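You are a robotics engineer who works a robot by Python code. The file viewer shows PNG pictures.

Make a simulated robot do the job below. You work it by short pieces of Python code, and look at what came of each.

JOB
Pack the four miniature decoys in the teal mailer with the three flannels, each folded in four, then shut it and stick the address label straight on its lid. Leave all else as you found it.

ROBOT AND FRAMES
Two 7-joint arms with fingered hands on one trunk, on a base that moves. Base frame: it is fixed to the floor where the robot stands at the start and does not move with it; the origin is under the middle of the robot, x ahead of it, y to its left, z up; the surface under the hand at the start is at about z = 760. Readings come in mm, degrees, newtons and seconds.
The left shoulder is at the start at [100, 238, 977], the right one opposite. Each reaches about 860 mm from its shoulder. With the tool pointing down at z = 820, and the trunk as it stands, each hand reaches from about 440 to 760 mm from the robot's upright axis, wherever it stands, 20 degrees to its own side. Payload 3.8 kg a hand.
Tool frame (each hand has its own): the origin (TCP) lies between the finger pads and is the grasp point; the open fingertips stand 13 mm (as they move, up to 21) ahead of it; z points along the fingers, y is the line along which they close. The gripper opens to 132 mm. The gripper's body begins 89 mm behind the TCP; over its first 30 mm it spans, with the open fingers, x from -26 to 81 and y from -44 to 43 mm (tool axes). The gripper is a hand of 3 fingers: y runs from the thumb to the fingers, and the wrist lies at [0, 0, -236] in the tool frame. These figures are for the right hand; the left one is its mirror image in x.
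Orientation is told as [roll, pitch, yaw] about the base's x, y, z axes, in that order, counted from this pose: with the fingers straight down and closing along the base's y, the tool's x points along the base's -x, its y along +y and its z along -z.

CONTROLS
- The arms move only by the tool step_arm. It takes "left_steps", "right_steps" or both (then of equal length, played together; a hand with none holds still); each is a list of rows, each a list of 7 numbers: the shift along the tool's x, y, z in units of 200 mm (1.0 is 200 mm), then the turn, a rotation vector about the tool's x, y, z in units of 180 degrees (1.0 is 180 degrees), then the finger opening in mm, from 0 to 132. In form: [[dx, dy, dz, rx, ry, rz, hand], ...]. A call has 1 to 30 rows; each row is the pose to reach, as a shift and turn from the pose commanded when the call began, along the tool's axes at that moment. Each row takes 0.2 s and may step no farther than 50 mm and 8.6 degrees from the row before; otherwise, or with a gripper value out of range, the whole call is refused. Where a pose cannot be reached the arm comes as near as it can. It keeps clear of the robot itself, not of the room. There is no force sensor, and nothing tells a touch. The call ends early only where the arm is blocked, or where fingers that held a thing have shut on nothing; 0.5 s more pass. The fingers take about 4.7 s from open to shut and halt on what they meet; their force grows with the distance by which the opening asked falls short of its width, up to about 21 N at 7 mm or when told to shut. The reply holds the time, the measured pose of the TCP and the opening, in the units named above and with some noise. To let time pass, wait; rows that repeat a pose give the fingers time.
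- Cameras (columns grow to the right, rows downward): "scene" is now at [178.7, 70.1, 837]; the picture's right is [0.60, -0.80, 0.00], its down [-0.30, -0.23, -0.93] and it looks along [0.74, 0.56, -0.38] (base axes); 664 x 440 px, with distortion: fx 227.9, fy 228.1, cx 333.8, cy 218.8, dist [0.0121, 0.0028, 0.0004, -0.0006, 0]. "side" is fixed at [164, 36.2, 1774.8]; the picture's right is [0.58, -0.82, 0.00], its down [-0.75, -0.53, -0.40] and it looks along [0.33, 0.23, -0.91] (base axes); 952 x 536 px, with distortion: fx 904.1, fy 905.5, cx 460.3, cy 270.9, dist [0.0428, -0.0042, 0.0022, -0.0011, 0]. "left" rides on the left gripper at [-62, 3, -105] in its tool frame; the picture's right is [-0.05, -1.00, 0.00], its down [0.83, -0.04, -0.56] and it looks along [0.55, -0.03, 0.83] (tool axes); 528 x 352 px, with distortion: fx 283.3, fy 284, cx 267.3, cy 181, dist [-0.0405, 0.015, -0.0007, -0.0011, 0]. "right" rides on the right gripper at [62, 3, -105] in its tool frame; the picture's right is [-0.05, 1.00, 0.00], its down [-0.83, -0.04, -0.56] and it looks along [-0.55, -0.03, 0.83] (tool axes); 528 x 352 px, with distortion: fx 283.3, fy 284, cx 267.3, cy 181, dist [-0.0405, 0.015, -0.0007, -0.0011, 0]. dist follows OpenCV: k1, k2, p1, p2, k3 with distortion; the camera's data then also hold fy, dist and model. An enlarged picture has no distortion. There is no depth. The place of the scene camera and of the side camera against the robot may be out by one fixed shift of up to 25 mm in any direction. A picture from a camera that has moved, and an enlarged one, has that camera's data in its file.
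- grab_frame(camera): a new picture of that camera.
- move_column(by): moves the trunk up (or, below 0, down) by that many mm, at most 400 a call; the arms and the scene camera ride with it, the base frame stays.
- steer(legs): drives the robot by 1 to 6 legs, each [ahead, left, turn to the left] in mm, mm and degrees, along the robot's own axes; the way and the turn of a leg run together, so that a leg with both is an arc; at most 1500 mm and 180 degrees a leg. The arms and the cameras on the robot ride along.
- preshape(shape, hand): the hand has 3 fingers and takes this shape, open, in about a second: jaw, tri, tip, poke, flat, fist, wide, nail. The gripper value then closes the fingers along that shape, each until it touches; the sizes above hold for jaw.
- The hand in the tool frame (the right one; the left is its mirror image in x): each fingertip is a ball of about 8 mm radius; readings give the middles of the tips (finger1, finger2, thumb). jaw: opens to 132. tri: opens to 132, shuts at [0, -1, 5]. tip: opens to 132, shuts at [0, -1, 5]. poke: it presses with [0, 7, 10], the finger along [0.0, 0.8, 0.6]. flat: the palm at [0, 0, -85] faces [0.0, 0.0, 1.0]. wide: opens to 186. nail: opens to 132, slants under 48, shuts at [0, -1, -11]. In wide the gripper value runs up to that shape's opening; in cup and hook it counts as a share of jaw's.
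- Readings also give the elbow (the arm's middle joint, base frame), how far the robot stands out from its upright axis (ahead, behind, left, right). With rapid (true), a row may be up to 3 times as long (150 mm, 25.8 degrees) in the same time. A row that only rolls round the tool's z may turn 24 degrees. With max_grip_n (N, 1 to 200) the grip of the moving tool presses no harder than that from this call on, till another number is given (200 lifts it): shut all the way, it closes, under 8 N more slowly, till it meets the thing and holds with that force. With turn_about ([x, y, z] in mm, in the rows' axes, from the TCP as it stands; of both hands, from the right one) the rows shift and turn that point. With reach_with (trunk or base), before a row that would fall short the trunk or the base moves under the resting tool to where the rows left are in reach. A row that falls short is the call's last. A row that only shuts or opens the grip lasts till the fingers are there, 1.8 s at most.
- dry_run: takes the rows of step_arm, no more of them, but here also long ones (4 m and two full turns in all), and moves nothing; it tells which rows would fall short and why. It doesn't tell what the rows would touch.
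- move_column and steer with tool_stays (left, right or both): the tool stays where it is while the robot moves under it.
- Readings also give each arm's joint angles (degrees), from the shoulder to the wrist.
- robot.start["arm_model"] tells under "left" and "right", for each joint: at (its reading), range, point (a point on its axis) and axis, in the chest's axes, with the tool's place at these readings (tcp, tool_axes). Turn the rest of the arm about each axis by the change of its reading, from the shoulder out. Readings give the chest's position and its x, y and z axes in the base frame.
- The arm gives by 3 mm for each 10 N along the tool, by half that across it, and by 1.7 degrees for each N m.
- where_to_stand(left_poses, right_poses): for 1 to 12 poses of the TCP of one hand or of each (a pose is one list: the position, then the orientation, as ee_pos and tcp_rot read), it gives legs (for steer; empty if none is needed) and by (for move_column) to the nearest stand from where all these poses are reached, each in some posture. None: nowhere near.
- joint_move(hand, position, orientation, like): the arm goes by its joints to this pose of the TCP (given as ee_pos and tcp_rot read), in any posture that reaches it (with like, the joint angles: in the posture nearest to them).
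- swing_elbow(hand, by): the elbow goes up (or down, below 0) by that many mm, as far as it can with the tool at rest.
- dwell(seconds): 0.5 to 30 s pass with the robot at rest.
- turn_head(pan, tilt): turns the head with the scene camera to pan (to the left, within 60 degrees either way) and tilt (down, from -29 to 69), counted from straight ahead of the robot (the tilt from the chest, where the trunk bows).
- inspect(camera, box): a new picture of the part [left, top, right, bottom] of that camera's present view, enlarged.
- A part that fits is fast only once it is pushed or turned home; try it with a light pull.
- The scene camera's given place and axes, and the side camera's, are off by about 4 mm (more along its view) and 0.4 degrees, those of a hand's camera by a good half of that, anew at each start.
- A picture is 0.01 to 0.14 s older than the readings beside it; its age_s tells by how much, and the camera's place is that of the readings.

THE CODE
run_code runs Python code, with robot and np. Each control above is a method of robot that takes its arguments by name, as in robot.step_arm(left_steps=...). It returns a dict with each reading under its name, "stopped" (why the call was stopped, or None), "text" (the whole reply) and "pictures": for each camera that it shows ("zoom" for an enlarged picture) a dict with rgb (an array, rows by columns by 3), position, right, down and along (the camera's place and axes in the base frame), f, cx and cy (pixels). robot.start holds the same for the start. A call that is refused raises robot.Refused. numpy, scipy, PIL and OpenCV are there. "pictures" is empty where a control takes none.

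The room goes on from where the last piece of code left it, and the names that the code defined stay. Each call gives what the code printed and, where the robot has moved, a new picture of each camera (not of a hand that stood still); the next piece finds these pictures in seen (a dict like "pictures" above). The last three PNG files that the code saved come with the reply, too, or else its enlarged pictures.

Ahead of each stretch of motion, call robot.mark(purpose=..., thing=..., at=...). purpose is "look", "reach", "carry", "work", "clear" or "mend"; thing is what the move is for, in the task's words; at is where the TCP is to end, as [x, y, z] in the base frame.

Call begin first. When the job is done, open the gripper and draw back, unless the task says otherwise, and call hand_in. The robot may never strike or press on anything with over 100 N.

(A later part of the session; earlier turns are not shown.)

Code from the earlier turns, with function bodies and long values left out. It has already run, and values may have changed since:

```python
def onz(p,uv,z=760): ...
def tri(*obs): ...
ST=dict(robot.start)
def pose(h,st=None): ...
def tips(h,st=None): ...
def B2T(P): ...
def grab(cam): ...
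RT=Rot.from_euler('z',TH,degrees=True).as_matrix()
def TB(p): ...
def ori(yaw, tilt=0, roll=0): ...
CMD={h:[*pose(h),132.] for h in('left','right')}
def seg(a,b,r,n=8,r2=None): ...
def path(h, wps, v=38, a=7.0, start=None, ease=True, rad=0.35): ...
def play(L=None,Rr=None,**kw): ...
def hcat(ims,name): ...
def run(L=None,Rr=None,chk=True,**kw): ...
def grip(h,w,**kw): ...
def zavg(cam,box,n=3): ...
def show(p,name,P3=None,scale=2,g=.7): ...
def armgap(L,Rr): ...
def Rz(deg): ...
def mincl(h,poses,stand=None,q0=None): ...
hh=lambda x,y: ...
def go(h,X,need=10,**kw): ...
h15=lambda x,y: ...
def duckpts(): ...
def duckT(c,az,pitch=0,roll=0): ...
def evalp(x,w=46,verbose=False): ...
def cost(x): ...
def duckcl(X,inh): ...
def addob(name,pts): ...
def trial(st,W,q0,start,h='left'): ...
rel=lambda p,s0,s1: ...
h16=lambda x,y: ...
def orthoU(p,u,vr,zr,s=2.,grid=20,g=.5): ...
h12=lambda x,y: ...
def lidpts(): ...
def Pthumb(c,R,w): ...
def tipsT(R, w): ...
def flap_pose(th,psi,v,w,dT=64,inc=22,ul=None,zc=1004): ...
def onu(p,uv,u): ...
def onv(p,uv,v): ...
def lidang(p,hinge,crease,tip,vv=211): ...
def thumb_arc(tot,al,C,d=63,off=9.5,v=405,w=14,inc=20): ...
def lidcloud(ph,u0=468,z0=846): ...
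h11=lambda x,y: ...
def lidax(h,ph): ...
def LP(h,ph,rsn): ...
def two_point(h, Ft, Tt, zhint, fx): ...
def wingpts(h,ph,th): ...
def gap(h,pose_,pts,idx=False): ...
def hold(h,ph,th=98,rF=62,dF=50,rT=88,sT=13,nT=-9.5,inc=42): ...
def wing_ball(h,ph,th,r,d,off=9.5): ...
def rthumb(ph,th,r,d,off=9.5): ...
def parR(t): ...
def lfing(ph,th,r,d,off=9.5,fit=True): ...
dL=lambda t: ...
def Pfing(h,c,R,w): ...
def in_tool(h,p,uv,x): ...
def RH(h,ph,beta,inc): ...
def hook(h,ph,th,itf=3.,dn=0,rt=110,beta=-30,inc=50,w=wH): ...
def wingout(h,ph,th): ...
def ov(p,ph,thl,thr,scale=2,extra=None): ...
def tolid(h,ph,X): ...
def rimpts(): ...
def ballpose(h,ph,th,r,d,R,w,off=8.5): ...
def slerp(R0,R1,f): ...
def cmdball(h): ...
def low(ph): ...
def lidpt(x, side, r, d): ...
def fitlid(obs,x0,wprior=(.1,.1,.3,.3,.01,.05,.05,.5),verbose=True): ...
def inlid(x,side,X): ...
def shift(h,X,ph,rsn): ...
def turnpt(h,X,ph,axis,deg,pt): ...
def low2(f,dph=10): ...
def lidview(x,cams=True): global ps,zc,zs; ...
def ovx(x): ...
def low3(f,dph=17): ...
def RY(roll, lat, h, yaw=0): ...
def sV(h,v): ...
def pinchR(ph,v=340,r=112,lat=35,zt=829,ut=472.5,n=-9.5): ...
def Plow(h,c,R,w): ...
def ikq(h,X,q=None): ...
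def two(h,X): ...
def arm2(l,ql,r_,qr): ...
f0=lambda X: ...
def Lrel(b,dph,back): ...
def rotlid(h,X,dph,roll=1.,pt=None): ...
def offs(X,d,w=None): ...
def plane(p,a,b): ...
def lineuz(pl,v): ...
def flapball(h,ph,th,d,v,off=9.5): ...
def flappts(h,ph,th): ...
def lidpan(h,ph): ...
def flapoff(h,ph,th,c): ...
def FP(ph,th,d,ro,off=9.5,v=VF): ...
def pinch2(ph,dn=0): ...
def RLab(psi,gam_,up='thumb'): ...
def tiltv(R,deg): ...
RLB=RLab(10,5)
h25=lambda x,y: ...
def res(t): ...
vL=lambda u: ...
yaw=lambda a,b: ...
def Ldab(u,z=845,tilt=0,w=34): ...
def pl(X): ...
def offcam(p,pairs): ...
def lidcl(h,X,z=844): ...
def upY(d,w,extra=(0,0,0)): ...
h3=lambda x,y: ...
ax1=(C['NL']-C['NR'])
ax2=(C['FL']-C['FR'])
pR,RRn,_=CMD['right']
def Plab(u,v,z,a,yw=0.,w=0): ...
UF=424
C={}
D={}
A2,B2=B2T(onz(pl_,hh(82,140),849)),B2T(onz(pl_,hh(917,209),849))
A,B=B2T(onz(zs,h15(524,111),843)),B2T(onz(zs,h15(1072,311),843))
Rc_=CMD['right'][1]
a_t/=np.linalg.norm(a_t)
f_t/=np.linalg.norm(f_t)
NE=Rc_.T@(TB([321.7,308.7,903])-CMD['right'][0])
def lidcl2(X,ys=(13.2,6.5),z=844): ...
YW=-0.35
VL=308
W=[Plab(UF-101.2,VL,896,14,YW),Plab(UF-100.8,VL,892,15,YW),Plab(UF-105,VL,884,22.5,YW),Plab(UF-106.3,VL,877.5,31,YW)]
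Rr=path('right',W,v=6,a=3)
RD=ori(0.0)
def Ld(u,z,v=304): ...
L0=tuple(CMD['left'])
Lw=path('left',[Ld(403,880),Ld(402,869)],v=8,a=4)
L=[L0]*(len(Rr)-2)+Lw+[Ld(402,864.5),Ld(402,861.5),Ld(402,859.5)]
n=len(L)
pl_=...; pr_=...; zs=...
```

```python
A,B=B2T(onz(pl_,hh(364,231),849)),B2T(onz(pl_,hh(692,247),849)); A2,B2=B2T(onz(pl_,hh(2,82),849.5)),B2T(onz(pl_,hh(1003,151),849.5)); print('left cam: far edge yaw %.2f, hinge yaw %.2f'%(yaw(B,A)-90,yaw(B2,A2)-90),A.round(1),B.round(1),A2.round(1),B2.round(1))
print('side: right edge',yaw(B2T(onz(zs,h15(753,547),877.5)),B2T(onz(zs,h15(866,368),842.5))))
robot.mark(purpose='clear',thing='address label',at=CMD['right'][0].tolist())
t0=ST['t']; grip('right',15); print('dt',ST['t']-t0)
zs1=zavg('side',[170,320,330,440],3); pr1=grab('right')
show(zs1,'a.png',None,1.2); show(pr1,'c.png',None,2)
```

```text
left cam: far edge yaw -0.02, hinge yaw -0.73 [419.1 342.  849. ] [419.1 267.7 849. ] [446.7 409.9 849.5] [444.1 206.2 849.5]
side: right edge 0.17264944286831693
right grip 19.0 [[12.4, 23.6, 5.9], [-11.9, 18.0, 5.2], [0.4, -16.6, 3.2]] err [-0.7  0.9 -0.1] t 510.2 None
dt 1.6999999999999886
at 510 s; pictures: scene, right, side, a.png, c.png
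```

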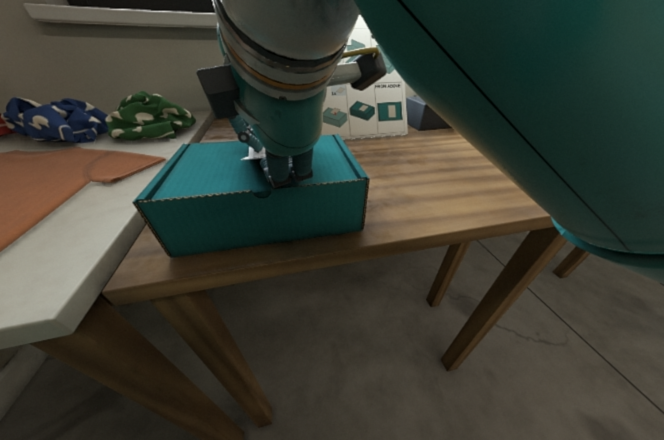

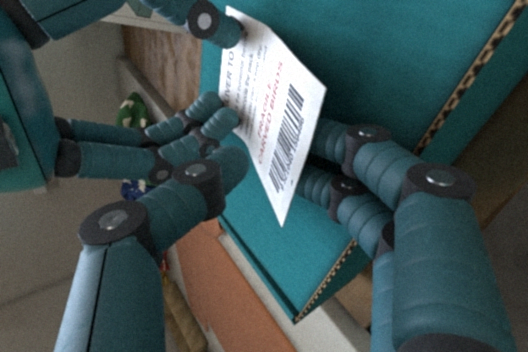

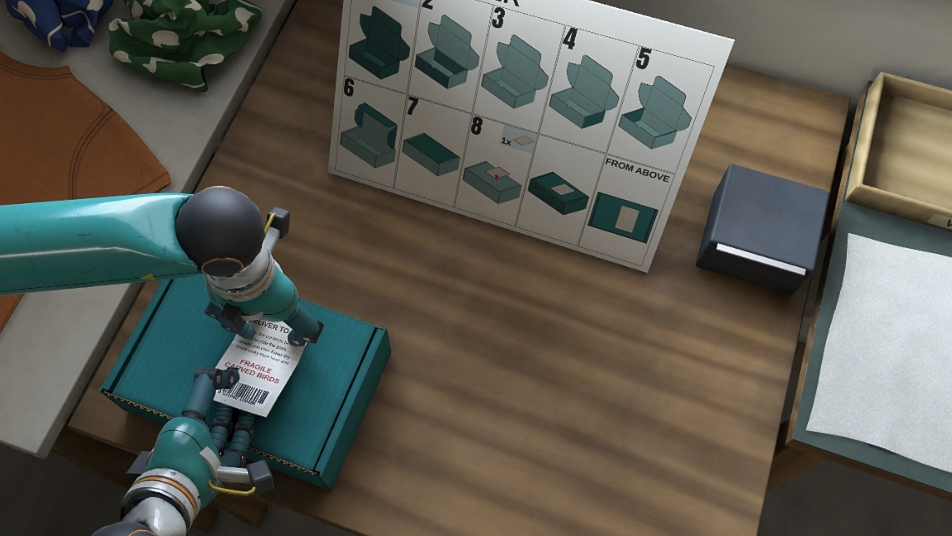

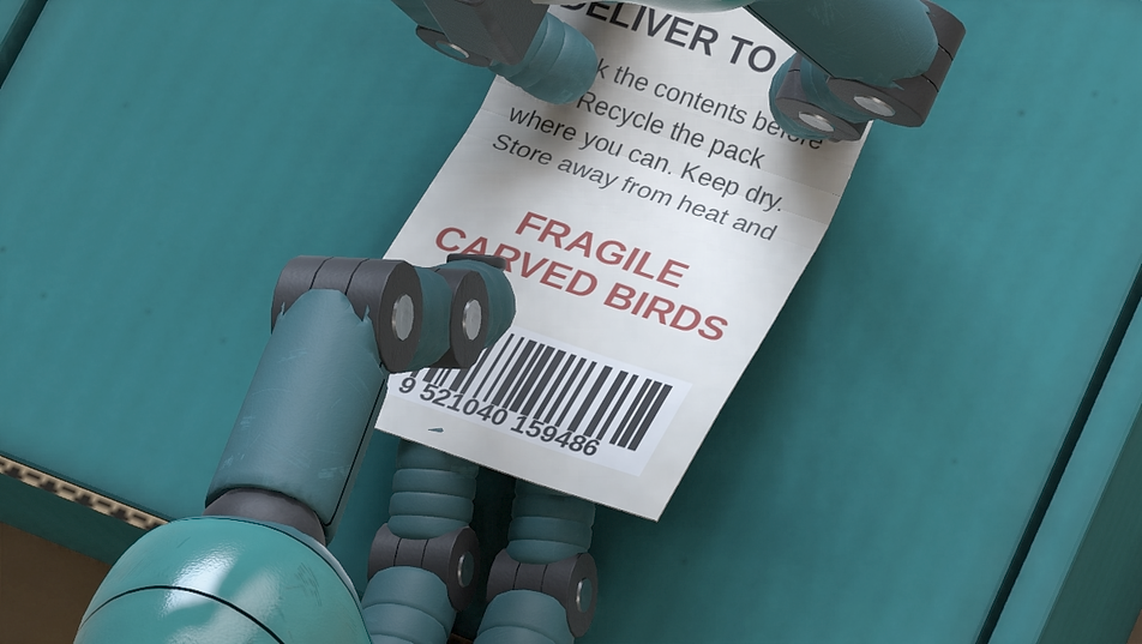

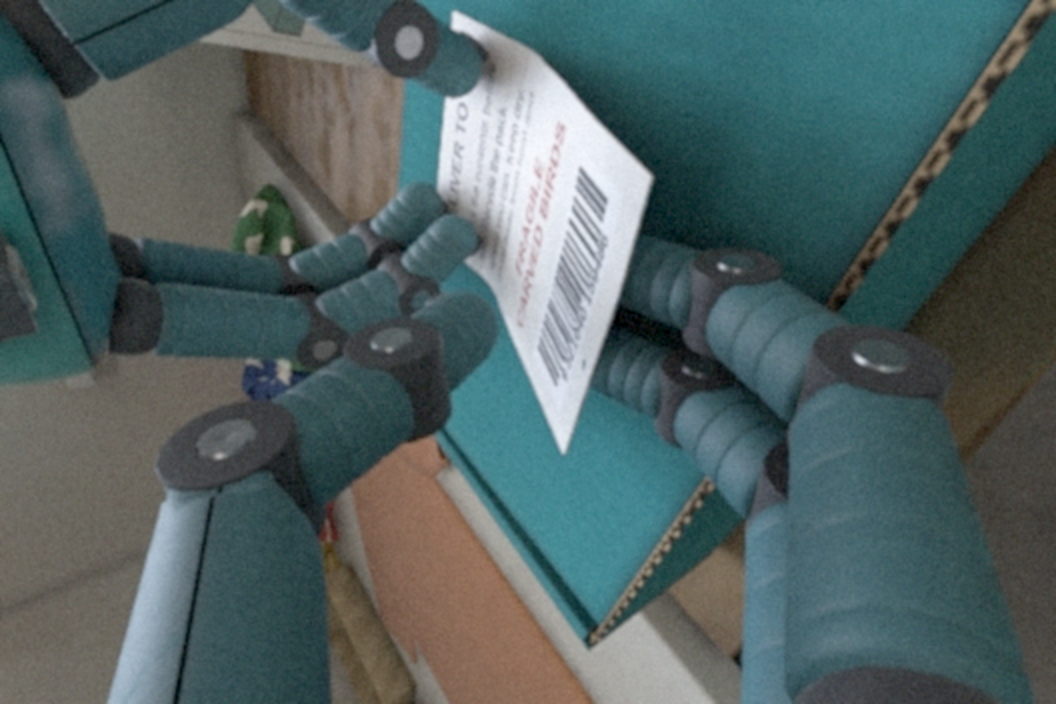

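```python
C0=tuple(CMD['right'])
Rr=[offs(C0,d) for d in([-2,0,1.2],[-6,0,3.2],[-12,-1,5.5],[-19,-3,8],[-24,-6,10])]
print(lidcl2(C0,(23.6,18)),[lidcl2(x,(23.6,18)) for x in Rr])
robot.mark(purpose='clear',thing='address label',at=Rr[-1][0].tolist())
r=run(None,Rr); print(ST['right_fingertips'])
zs=zavg('side',[80,220,420,500],3); pl_=grab('left'); pr_=grab('right')
show(zs,'a.png',None,1.5); show(pl_,'b.png',None,2); show(pr_,'c.png',None,2)
```

```text
4.4 [5.6, 7.6, 9.9, 12.4, 14.8]
right ikerr 0.1 head 100 qend [  47.   20.  -48.  131.   -8. -102. -136.] {'hbox': (9, 0)}
right at [297.5 300.6 889.1] err [-0.5  0.1  0. ] ang 0.1 w 14.7 q [47, 19, -48, 131, -8, -102, -137] elb [ 72.  22. 872.]
[[12.3, 16.5, 5.1], [-11.9, 15.0, 4.6], [0.4, -16.6, 3.2]]
at 512 s; pictures: scene, right, left, side, a.png, b.png, c.png
```

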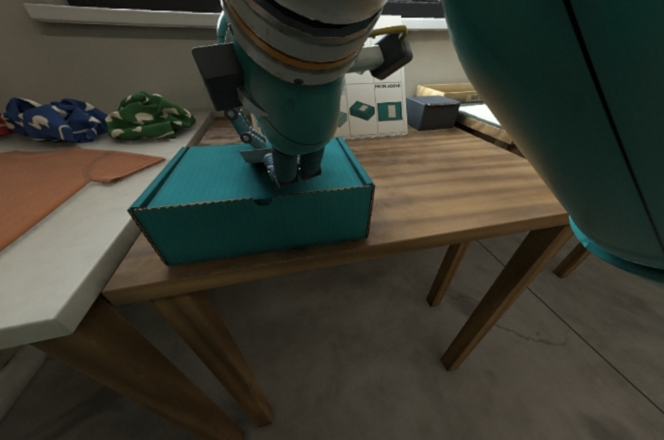

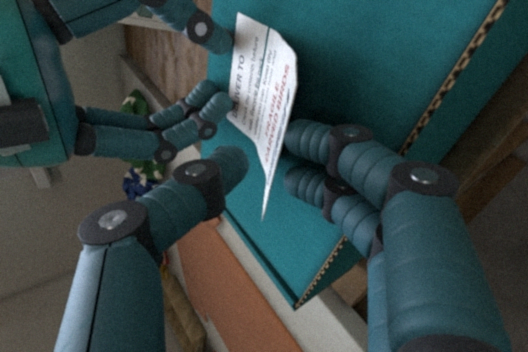

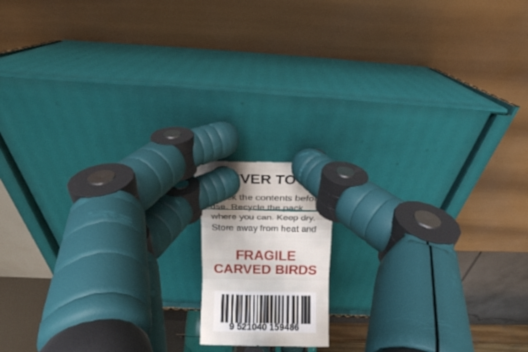

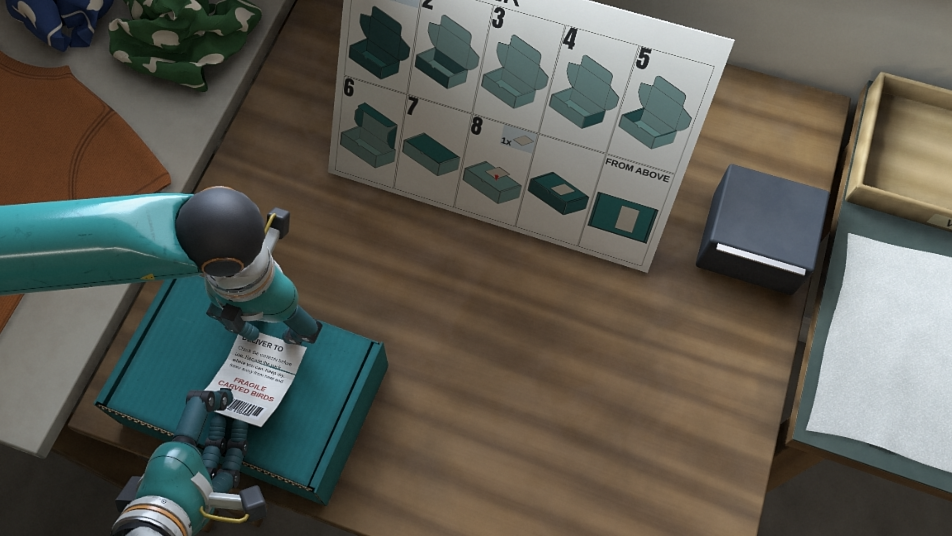

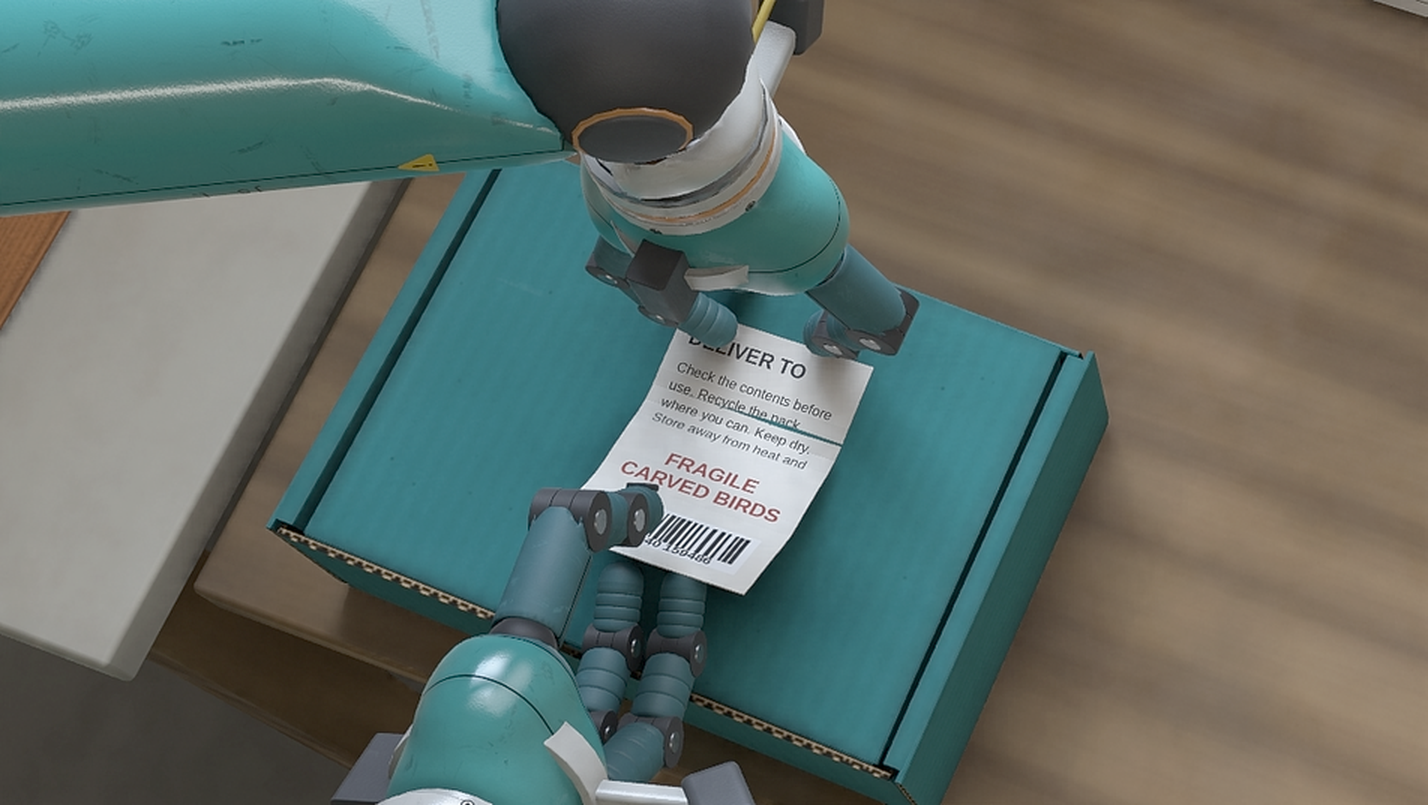

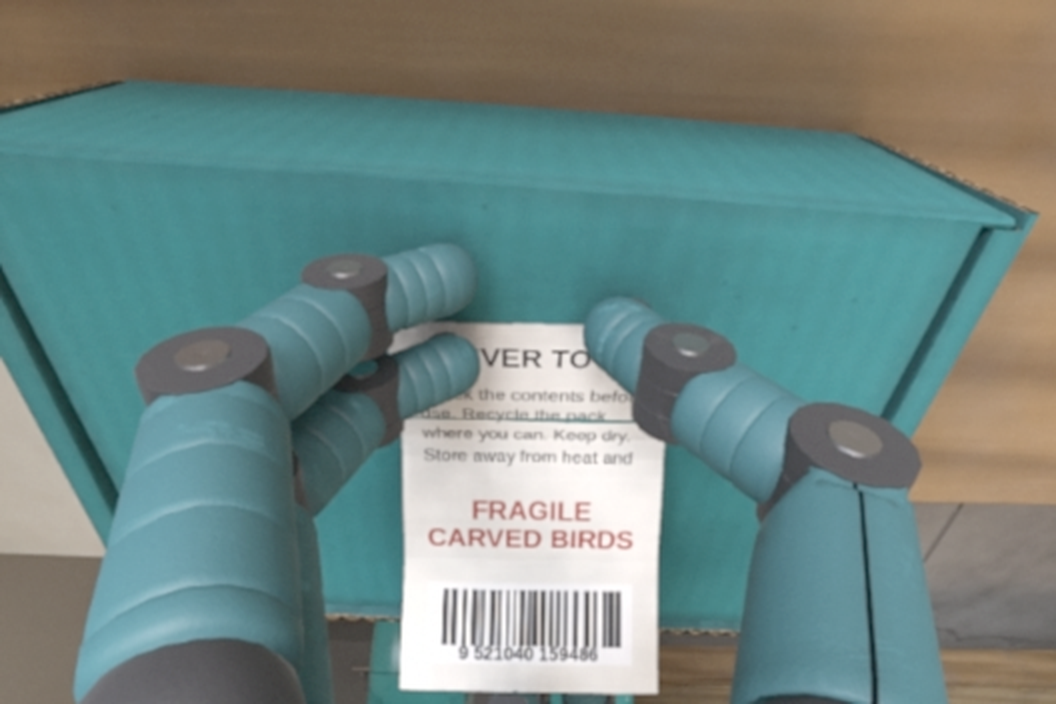

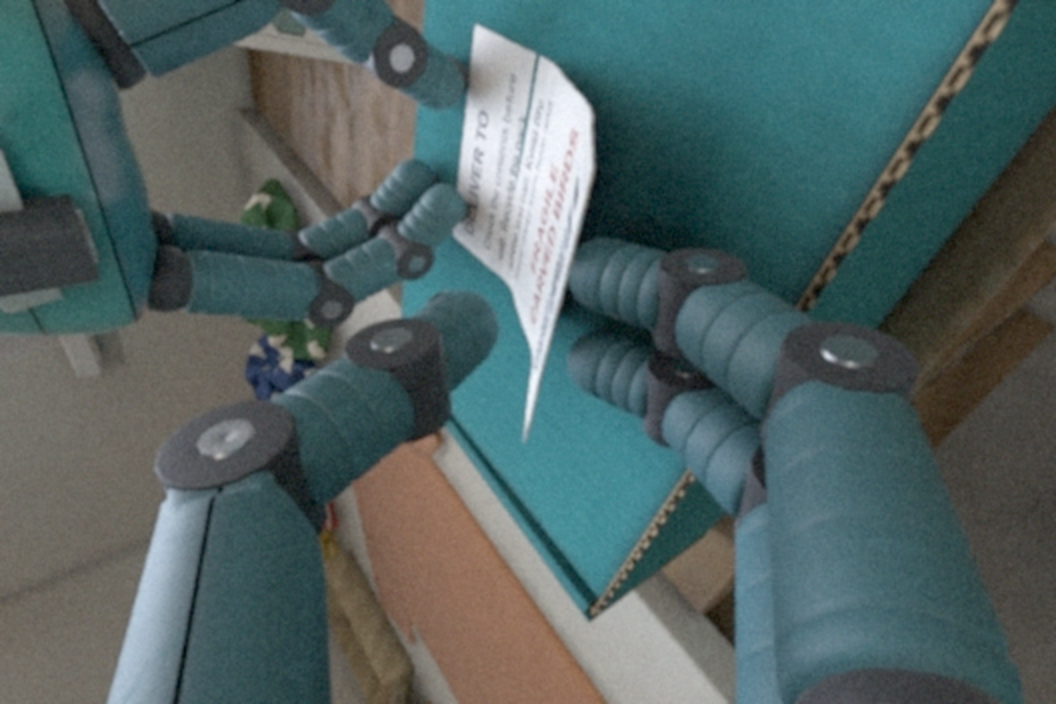

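```python
z1=zavg('right',[240,80,350,230],6); z2=zavg('side',[195,365,295,440],4); z4=zavg('left',[190,275,340,352],4); z3=zavg('scene',[225,125,345,205],5)
hcat([show(z1,None,None,2,g=.55)],'a.png'); show(z2,'b.png',None,1.5); hcat([show(z3,None,None,1.3,g=.5),show(z4,None,None,1.5)],'c.png')
print(ST['left_fingertips'],ST['left_grip_width'],B2T(pose('left')[0]-CMD['left'][0]).round(1)); print(np.round([B2T(t) for t in tips('right')],1))
C={}
for nm,a,b in(('FR',(873,367),(477,25)),('NR',(744,595),(595,176))):
    X,e=tri((zs,h15(*a)),(pr_,hh(*b))); C[nm]=B2T(X); print(nm,C[nm].round(1),e)
LID3={nm:B2T(onz(zs,h15(*uv),z_)) for nm,uv,z_ in(('BR',(1061,350),843),('FL',(303,535),841),('FR',(880,765),841),('ML',(500,170),843))}
print({k:v.round(1).tolist() for k,v in LID3.items()},'yaw',yaw(LID3['FL'],LID3['ML']),yaw(LID3['FR'],LID3['BR']),yaw(LID3['FR'],LID3['FL'])-90)
A,B=B2T(onz(pl_,hh(440,322),849)),B2T(onz(pl_,hh(585,324),849)); A2,B2=B2T(onz(pl_,hh(2,150),849.5)),B2T(onz(pl_,hh(982,228),849.5)); print('left cam: far edge yaw %.2f, hinge yaw %.2f'%(yaw(B,A)-90,yaw(B2,A2)-90),A.round(1),B.round(1),A2.round(1),B2.round(1))
```

```text
[[-12.3, 21.2, 4.1], [11.6, 20.2, 4.6], [0.2, -19.8, 2.9]] 30.1 [-0.7 -0.4  1.6]
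[[295.2 285.3 874.6]
 [289.4 308.8 873.1]
 [309.7 304.9 900.1]]
FR [401.5 267.2 843.7] [0.9, 0.9]
NR [300.4 265.6 880.9] [0.5, 0.5]
{'BR': [432.2, 205.0, 843.0], 'FL': [271.3, 437.2, 841.0], 'FR': [268.3, 206.0, 841.0], 'ML': [425.0, 436.2, 843.0]} yaw -0.36189096721258274 -0.3417585527289132 -0.7363159053820851
left cam: far edge yaw 1.95, hinge yaw -1.64 [397.3 325.8 849. ] [398.5 290.5 849. ] [434.  414.6 849.5] [427.9 203.9 849.5]
at 512 s; pictures: a.png, b.png, c.png
```

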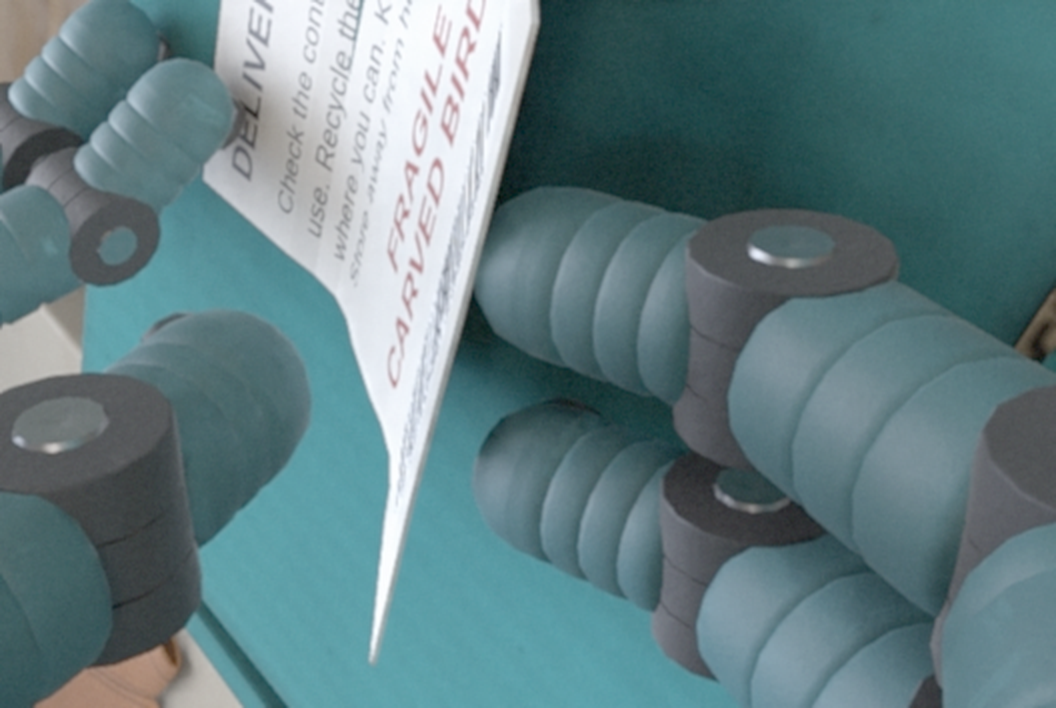

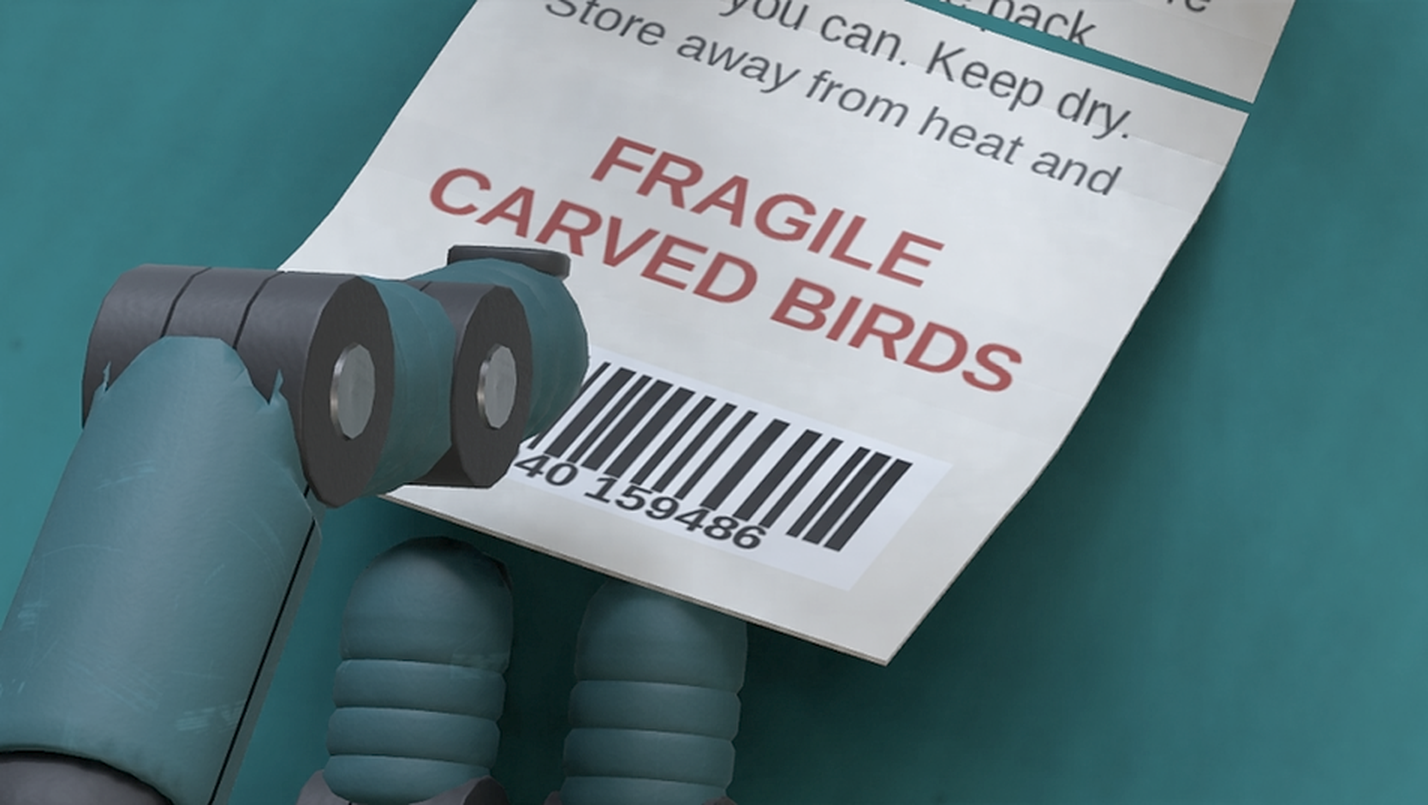

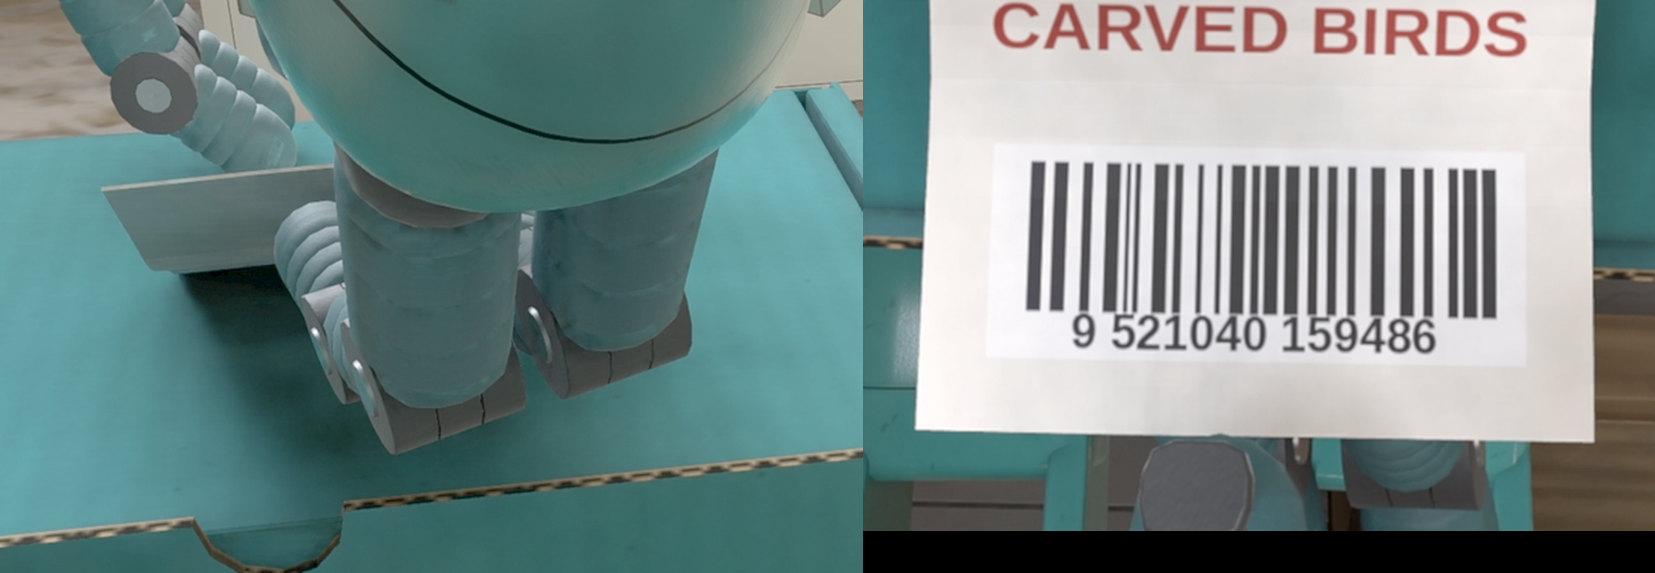

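```python
def edgefit(p,a,b,hw=5,n=25,sign=None):
    # sub-pixel edge between pixel points a and b (picture's own pixels)
    from scipy.ndimage import map_coordinates,gaussian_filter1d
    I=p['rgb'].astype(float)[...,0]*.6+p['rgb'].astype(float)[...,1]*.4; a,b=np.array(a),np.array(b); t=(b-a)/np.linalg.norm(b-a); nn=np.array([-t[1],t[0]]); o=[]
    s=np.arange(-hw,hw+.01,.25)
    for f in np.linspace(0,1,n):
        c=a+(b-a)*f; q=c+s[:,None]*nn; g=np.gradient(gaussian_filter1d(map_coordinates(I,[q[:,1],q[:,0]],order=1),3)); g=np.abs(g) if sign is None else g*sign
        o.append(q[g.argmax()])
    return np.array(o)
def edgeyaw(p,a,b,z,**kw):
    Q=np.array([B2T(onz(p,uv,z))[:2] for uv in edgefit(p,a,b,**kw)]); c=Q.mean(0); d=np.linalg.svd(Q-c)[2][0]; ang=(np.degrees(np.arctan2(d[1],d[0]))+45)%90-45
    return round(float(ang),2),c.round(1),round(float(np.std((Q-c)@[-d[1],d[0]])),2)
zs=zavg('side',[80,240,420,520],4); zl=zavg('left',[150,120,390,352],4); show(zs,'a.png',None,1.5); show(zl,'b.png',None,2.5)
```

```text
at 512 s; pictures: a.png, b.png
```

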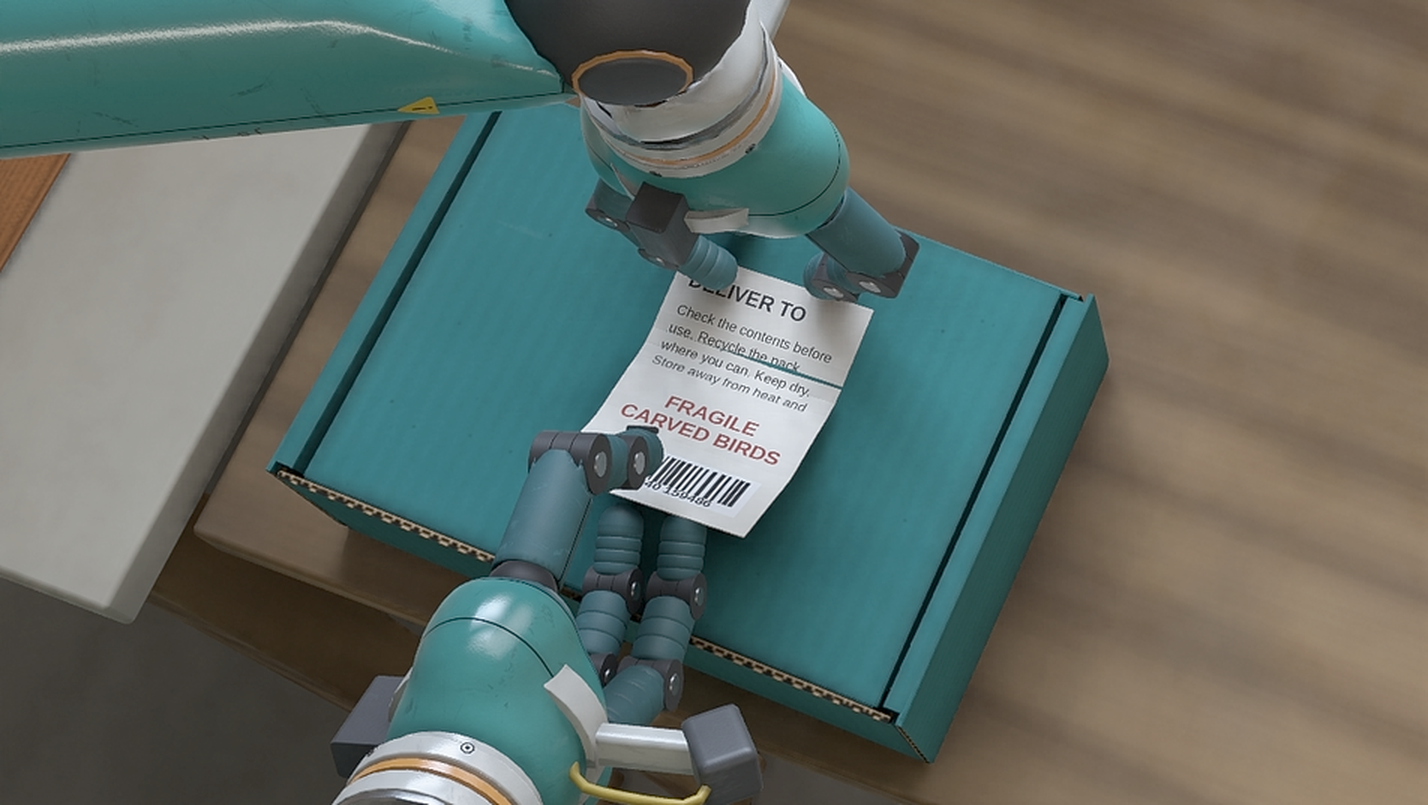

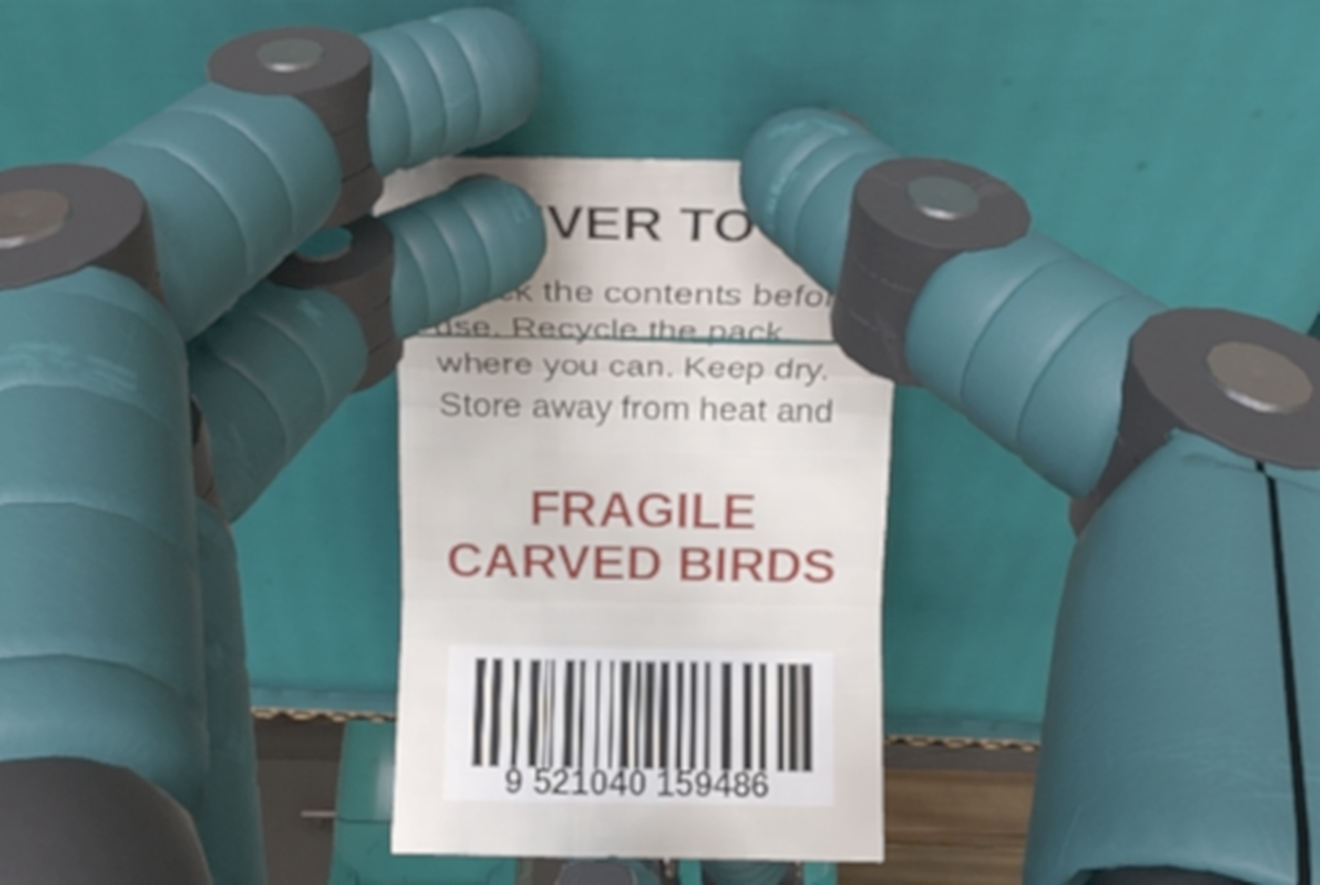

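```python
print('side label far',edgeyaw(zs,h15(745,269),h15(803,288),842.5,hw=3),'right',edgeyaw(zs,h15(871,313),h15(843,383),842.5,hw=3),'left',edgeyaw(zs,h15(673,280),h15(645,338),842.5,hw=3),'near',edgeyaw(zs,h15(620,495),h15(740,535),881,hw=3))
print('side lid back',edgeyaw(zs,h15(930,243),h15(1055,288),843,hw=3),'right',edgeyaw(zs,h15(1053,305),h15(885,695),842,hw=2.5,sign=-1),'left',edgeyaw(zs,h15(497,120),h15(310,465),842,hw=2.5))
print('leftcam label far',edgeyaw(zl,h25(460,157),h25(735,160),849,hw=3),'near',edgeyaw(zl,h25(400,853),h25(550,855),887,hw=3),'rim',yaw(B2T(onz(zl,h25(1035,748),850)),B2T(onz(zl,h25(255,714),850)))-90)
```

```text
side label far (1.89, array([400.5, 308.4]), 0.06) right (2.41, array([386.1, 267.6]), 0.05) left (2.71, array([374.3, 343.3]), 0.05) near (1.96, array([299.7, 289.3]), 0.06)
side lid back (-1.08, array([433.7, 233.4]), 0.31) right (1.12, array([348.4, 205.7]), 0.84) left (-0.3, array([347.9, 436.7]), 0.1)
leftcam label far (2.11, array([397.6, 309.4]), 0.06) near (0.33, array([297.1, 324.1]), 0.08) rim -1.6047113512335898
at 512 s; pictures: none, as the robot has not moved
```

```python
C0=tuple(CMD['right'])
Rr=[offs(C0,np.array([-2.6,5.4,0])*f) for f in(.3,.7,1)]
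robot.mark(purpose='mend',thing='address label',at=Rr[-1][0].tolist())
r=play(None,Rr); print(ST['right_fingertips'],ST['left_fingertips'],B2T(pose('left')[0]-CMD['left'][0]).round(1))
zs=zavg('side',[80,240,420,520],4); zl=zavg('left',[150,120,390,352],4); z1=zavg('right',[240,80,350,230],6); show(zs,'a.png',None,1.5); show(zl,'b.png',None,2.5); show(z1,'c.png',None,2,g=.55)
```

```text
right at [295.7 306.3 889.5] err [0.2 0.4 0.4] ang 0.1 w 14.2 q [47, 18, -49, 131, -8, -103, -136] elb [ 74.  28. 872.]
[[12.7, 14.1, 5.3], [-11.9, 15.0, 4.6], [0.4, -16.6, 3.2]] [[-12.7, 25.9, 5.7], [12.1, 25.0, 5.0], [-0.2, -29.1, 3.6]] [-0.5  0.4  3.4]
at 513 s; pictures: scene, right, left, side, a.png, b.png, c.png
```

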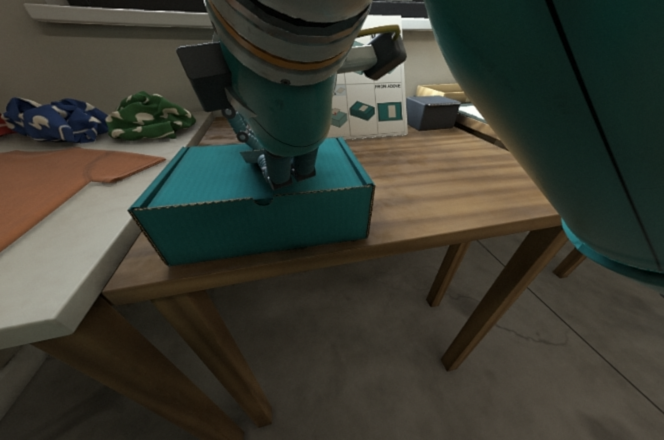

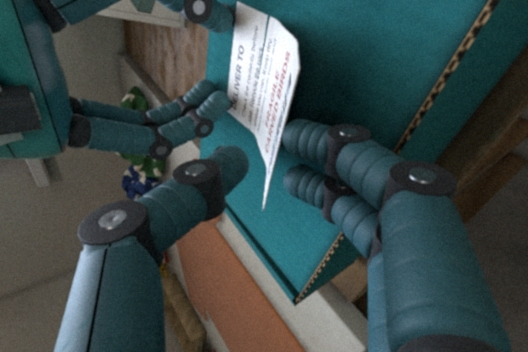

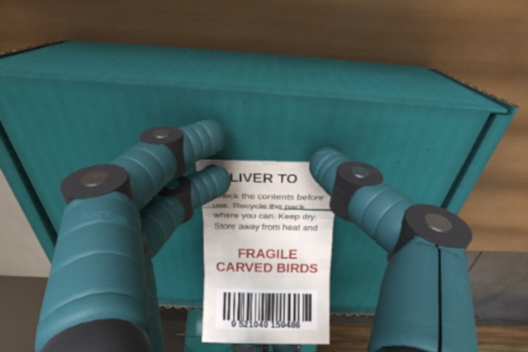

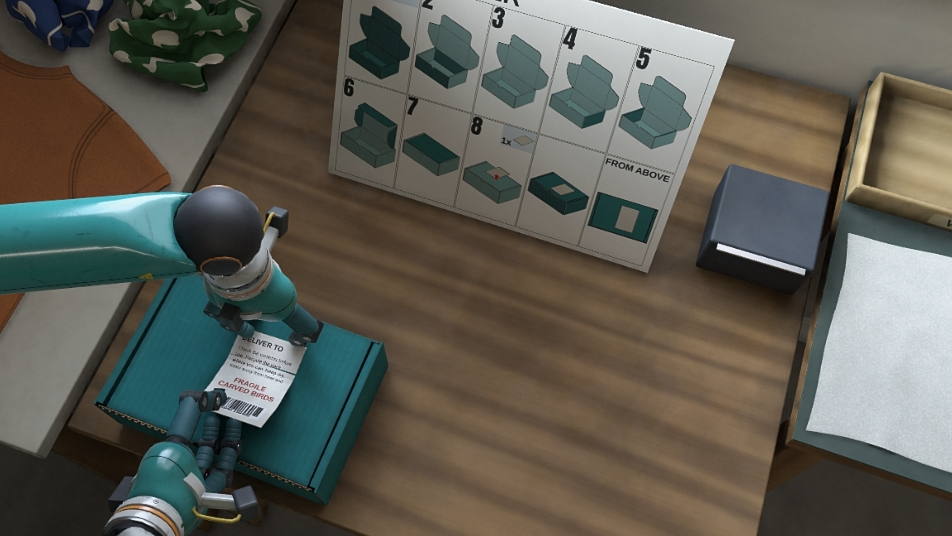

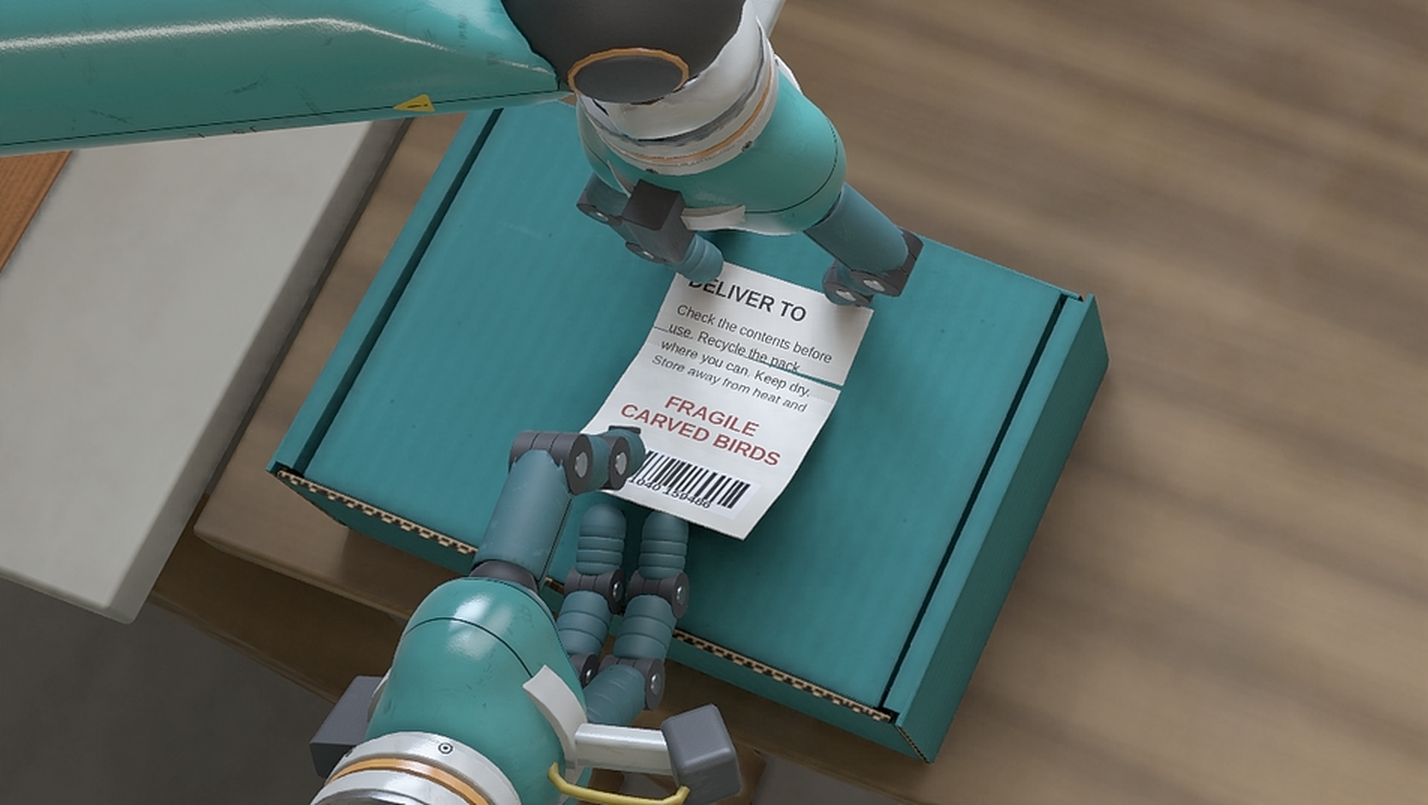

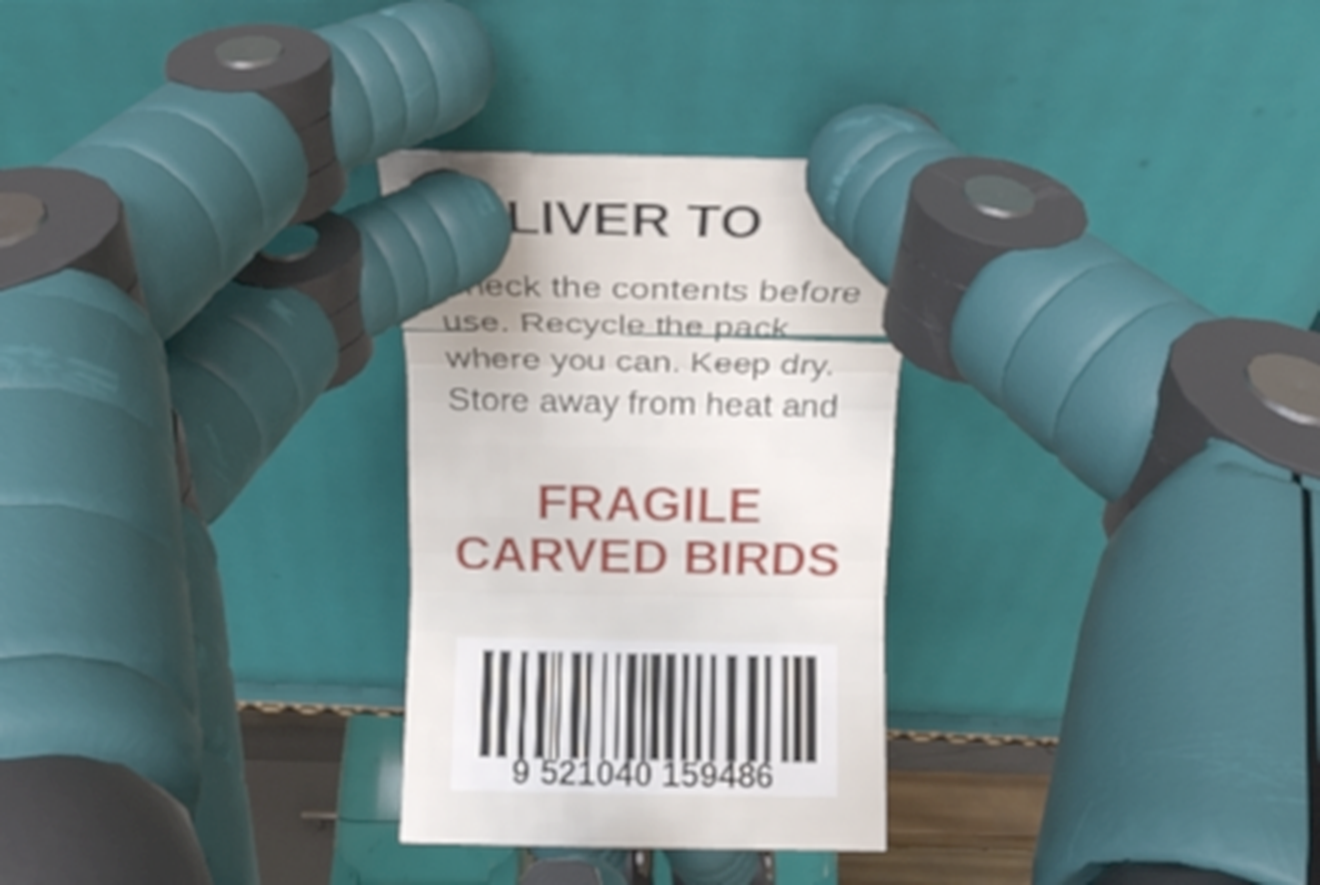

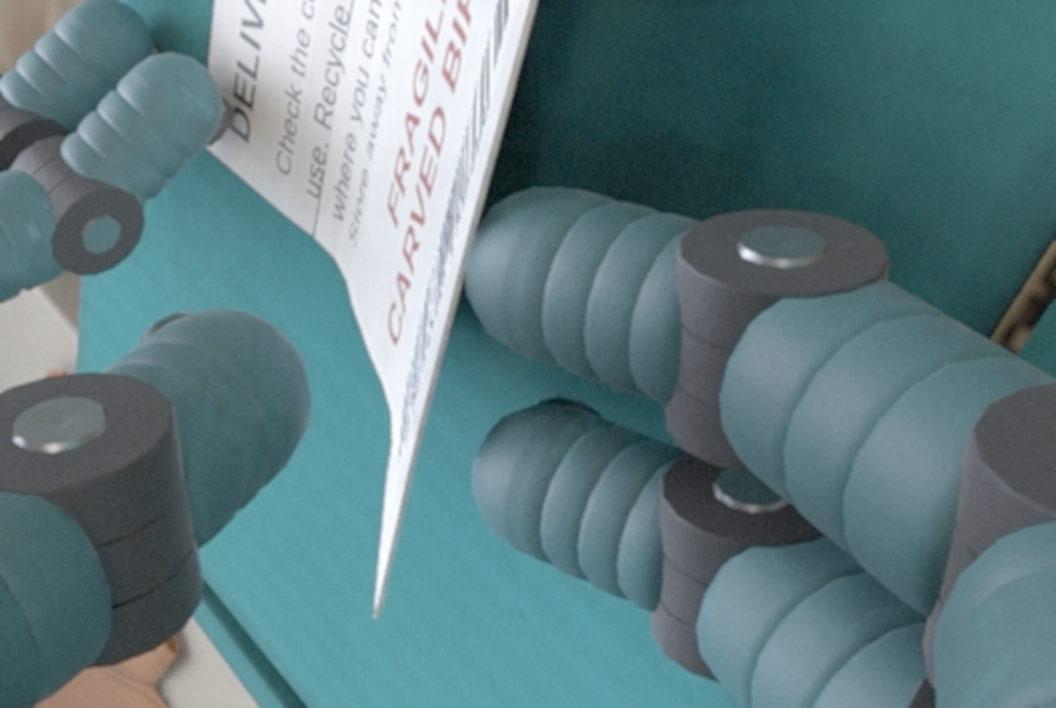

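```python
C0=tuple(CMD['right'])
Rr=[offs(C0,np.array([-11.5,0,5.5])*f) for f in(.45,1)]
robot.mark(purpose='clear',thing='address label',at=Rr[-1][0].tolist())
r=play(None,Rr); print(ST['right_fingertips'],ST['left_fingertips'],B2T(pose('left')[0]-CMD['left'][0]).round(1))
zs=zavg('side',[80,240,420,520],4); pl_=grab('left'); pr_=grab('right'); show(zs,'a.png',None,1.5); show(pl_,'b.png',None,2); show(pr_,'c.png',None,2,g=.55)
```

```text
right at [283.4 306.3 895.1] err [-0.5  0.3  0.5] ang 0.1 w 14.2 q [47, 18, -50, 133, -9, -105, -136] elb [ 73.  30. 871.]
[[12.7, 14.1, 5.3], [-11.9, 15.0, 4.6], [0.4, -16.6, 3.2]] [[-12.2, 22.9, 4.2], [11.6, 23.5, 5.9], [-0.2, -24.7, 2.8]] [-0.6 -0.7  2.5]
at 514 s; pictures: scene, right, side, a.png, b.png, c.png
```

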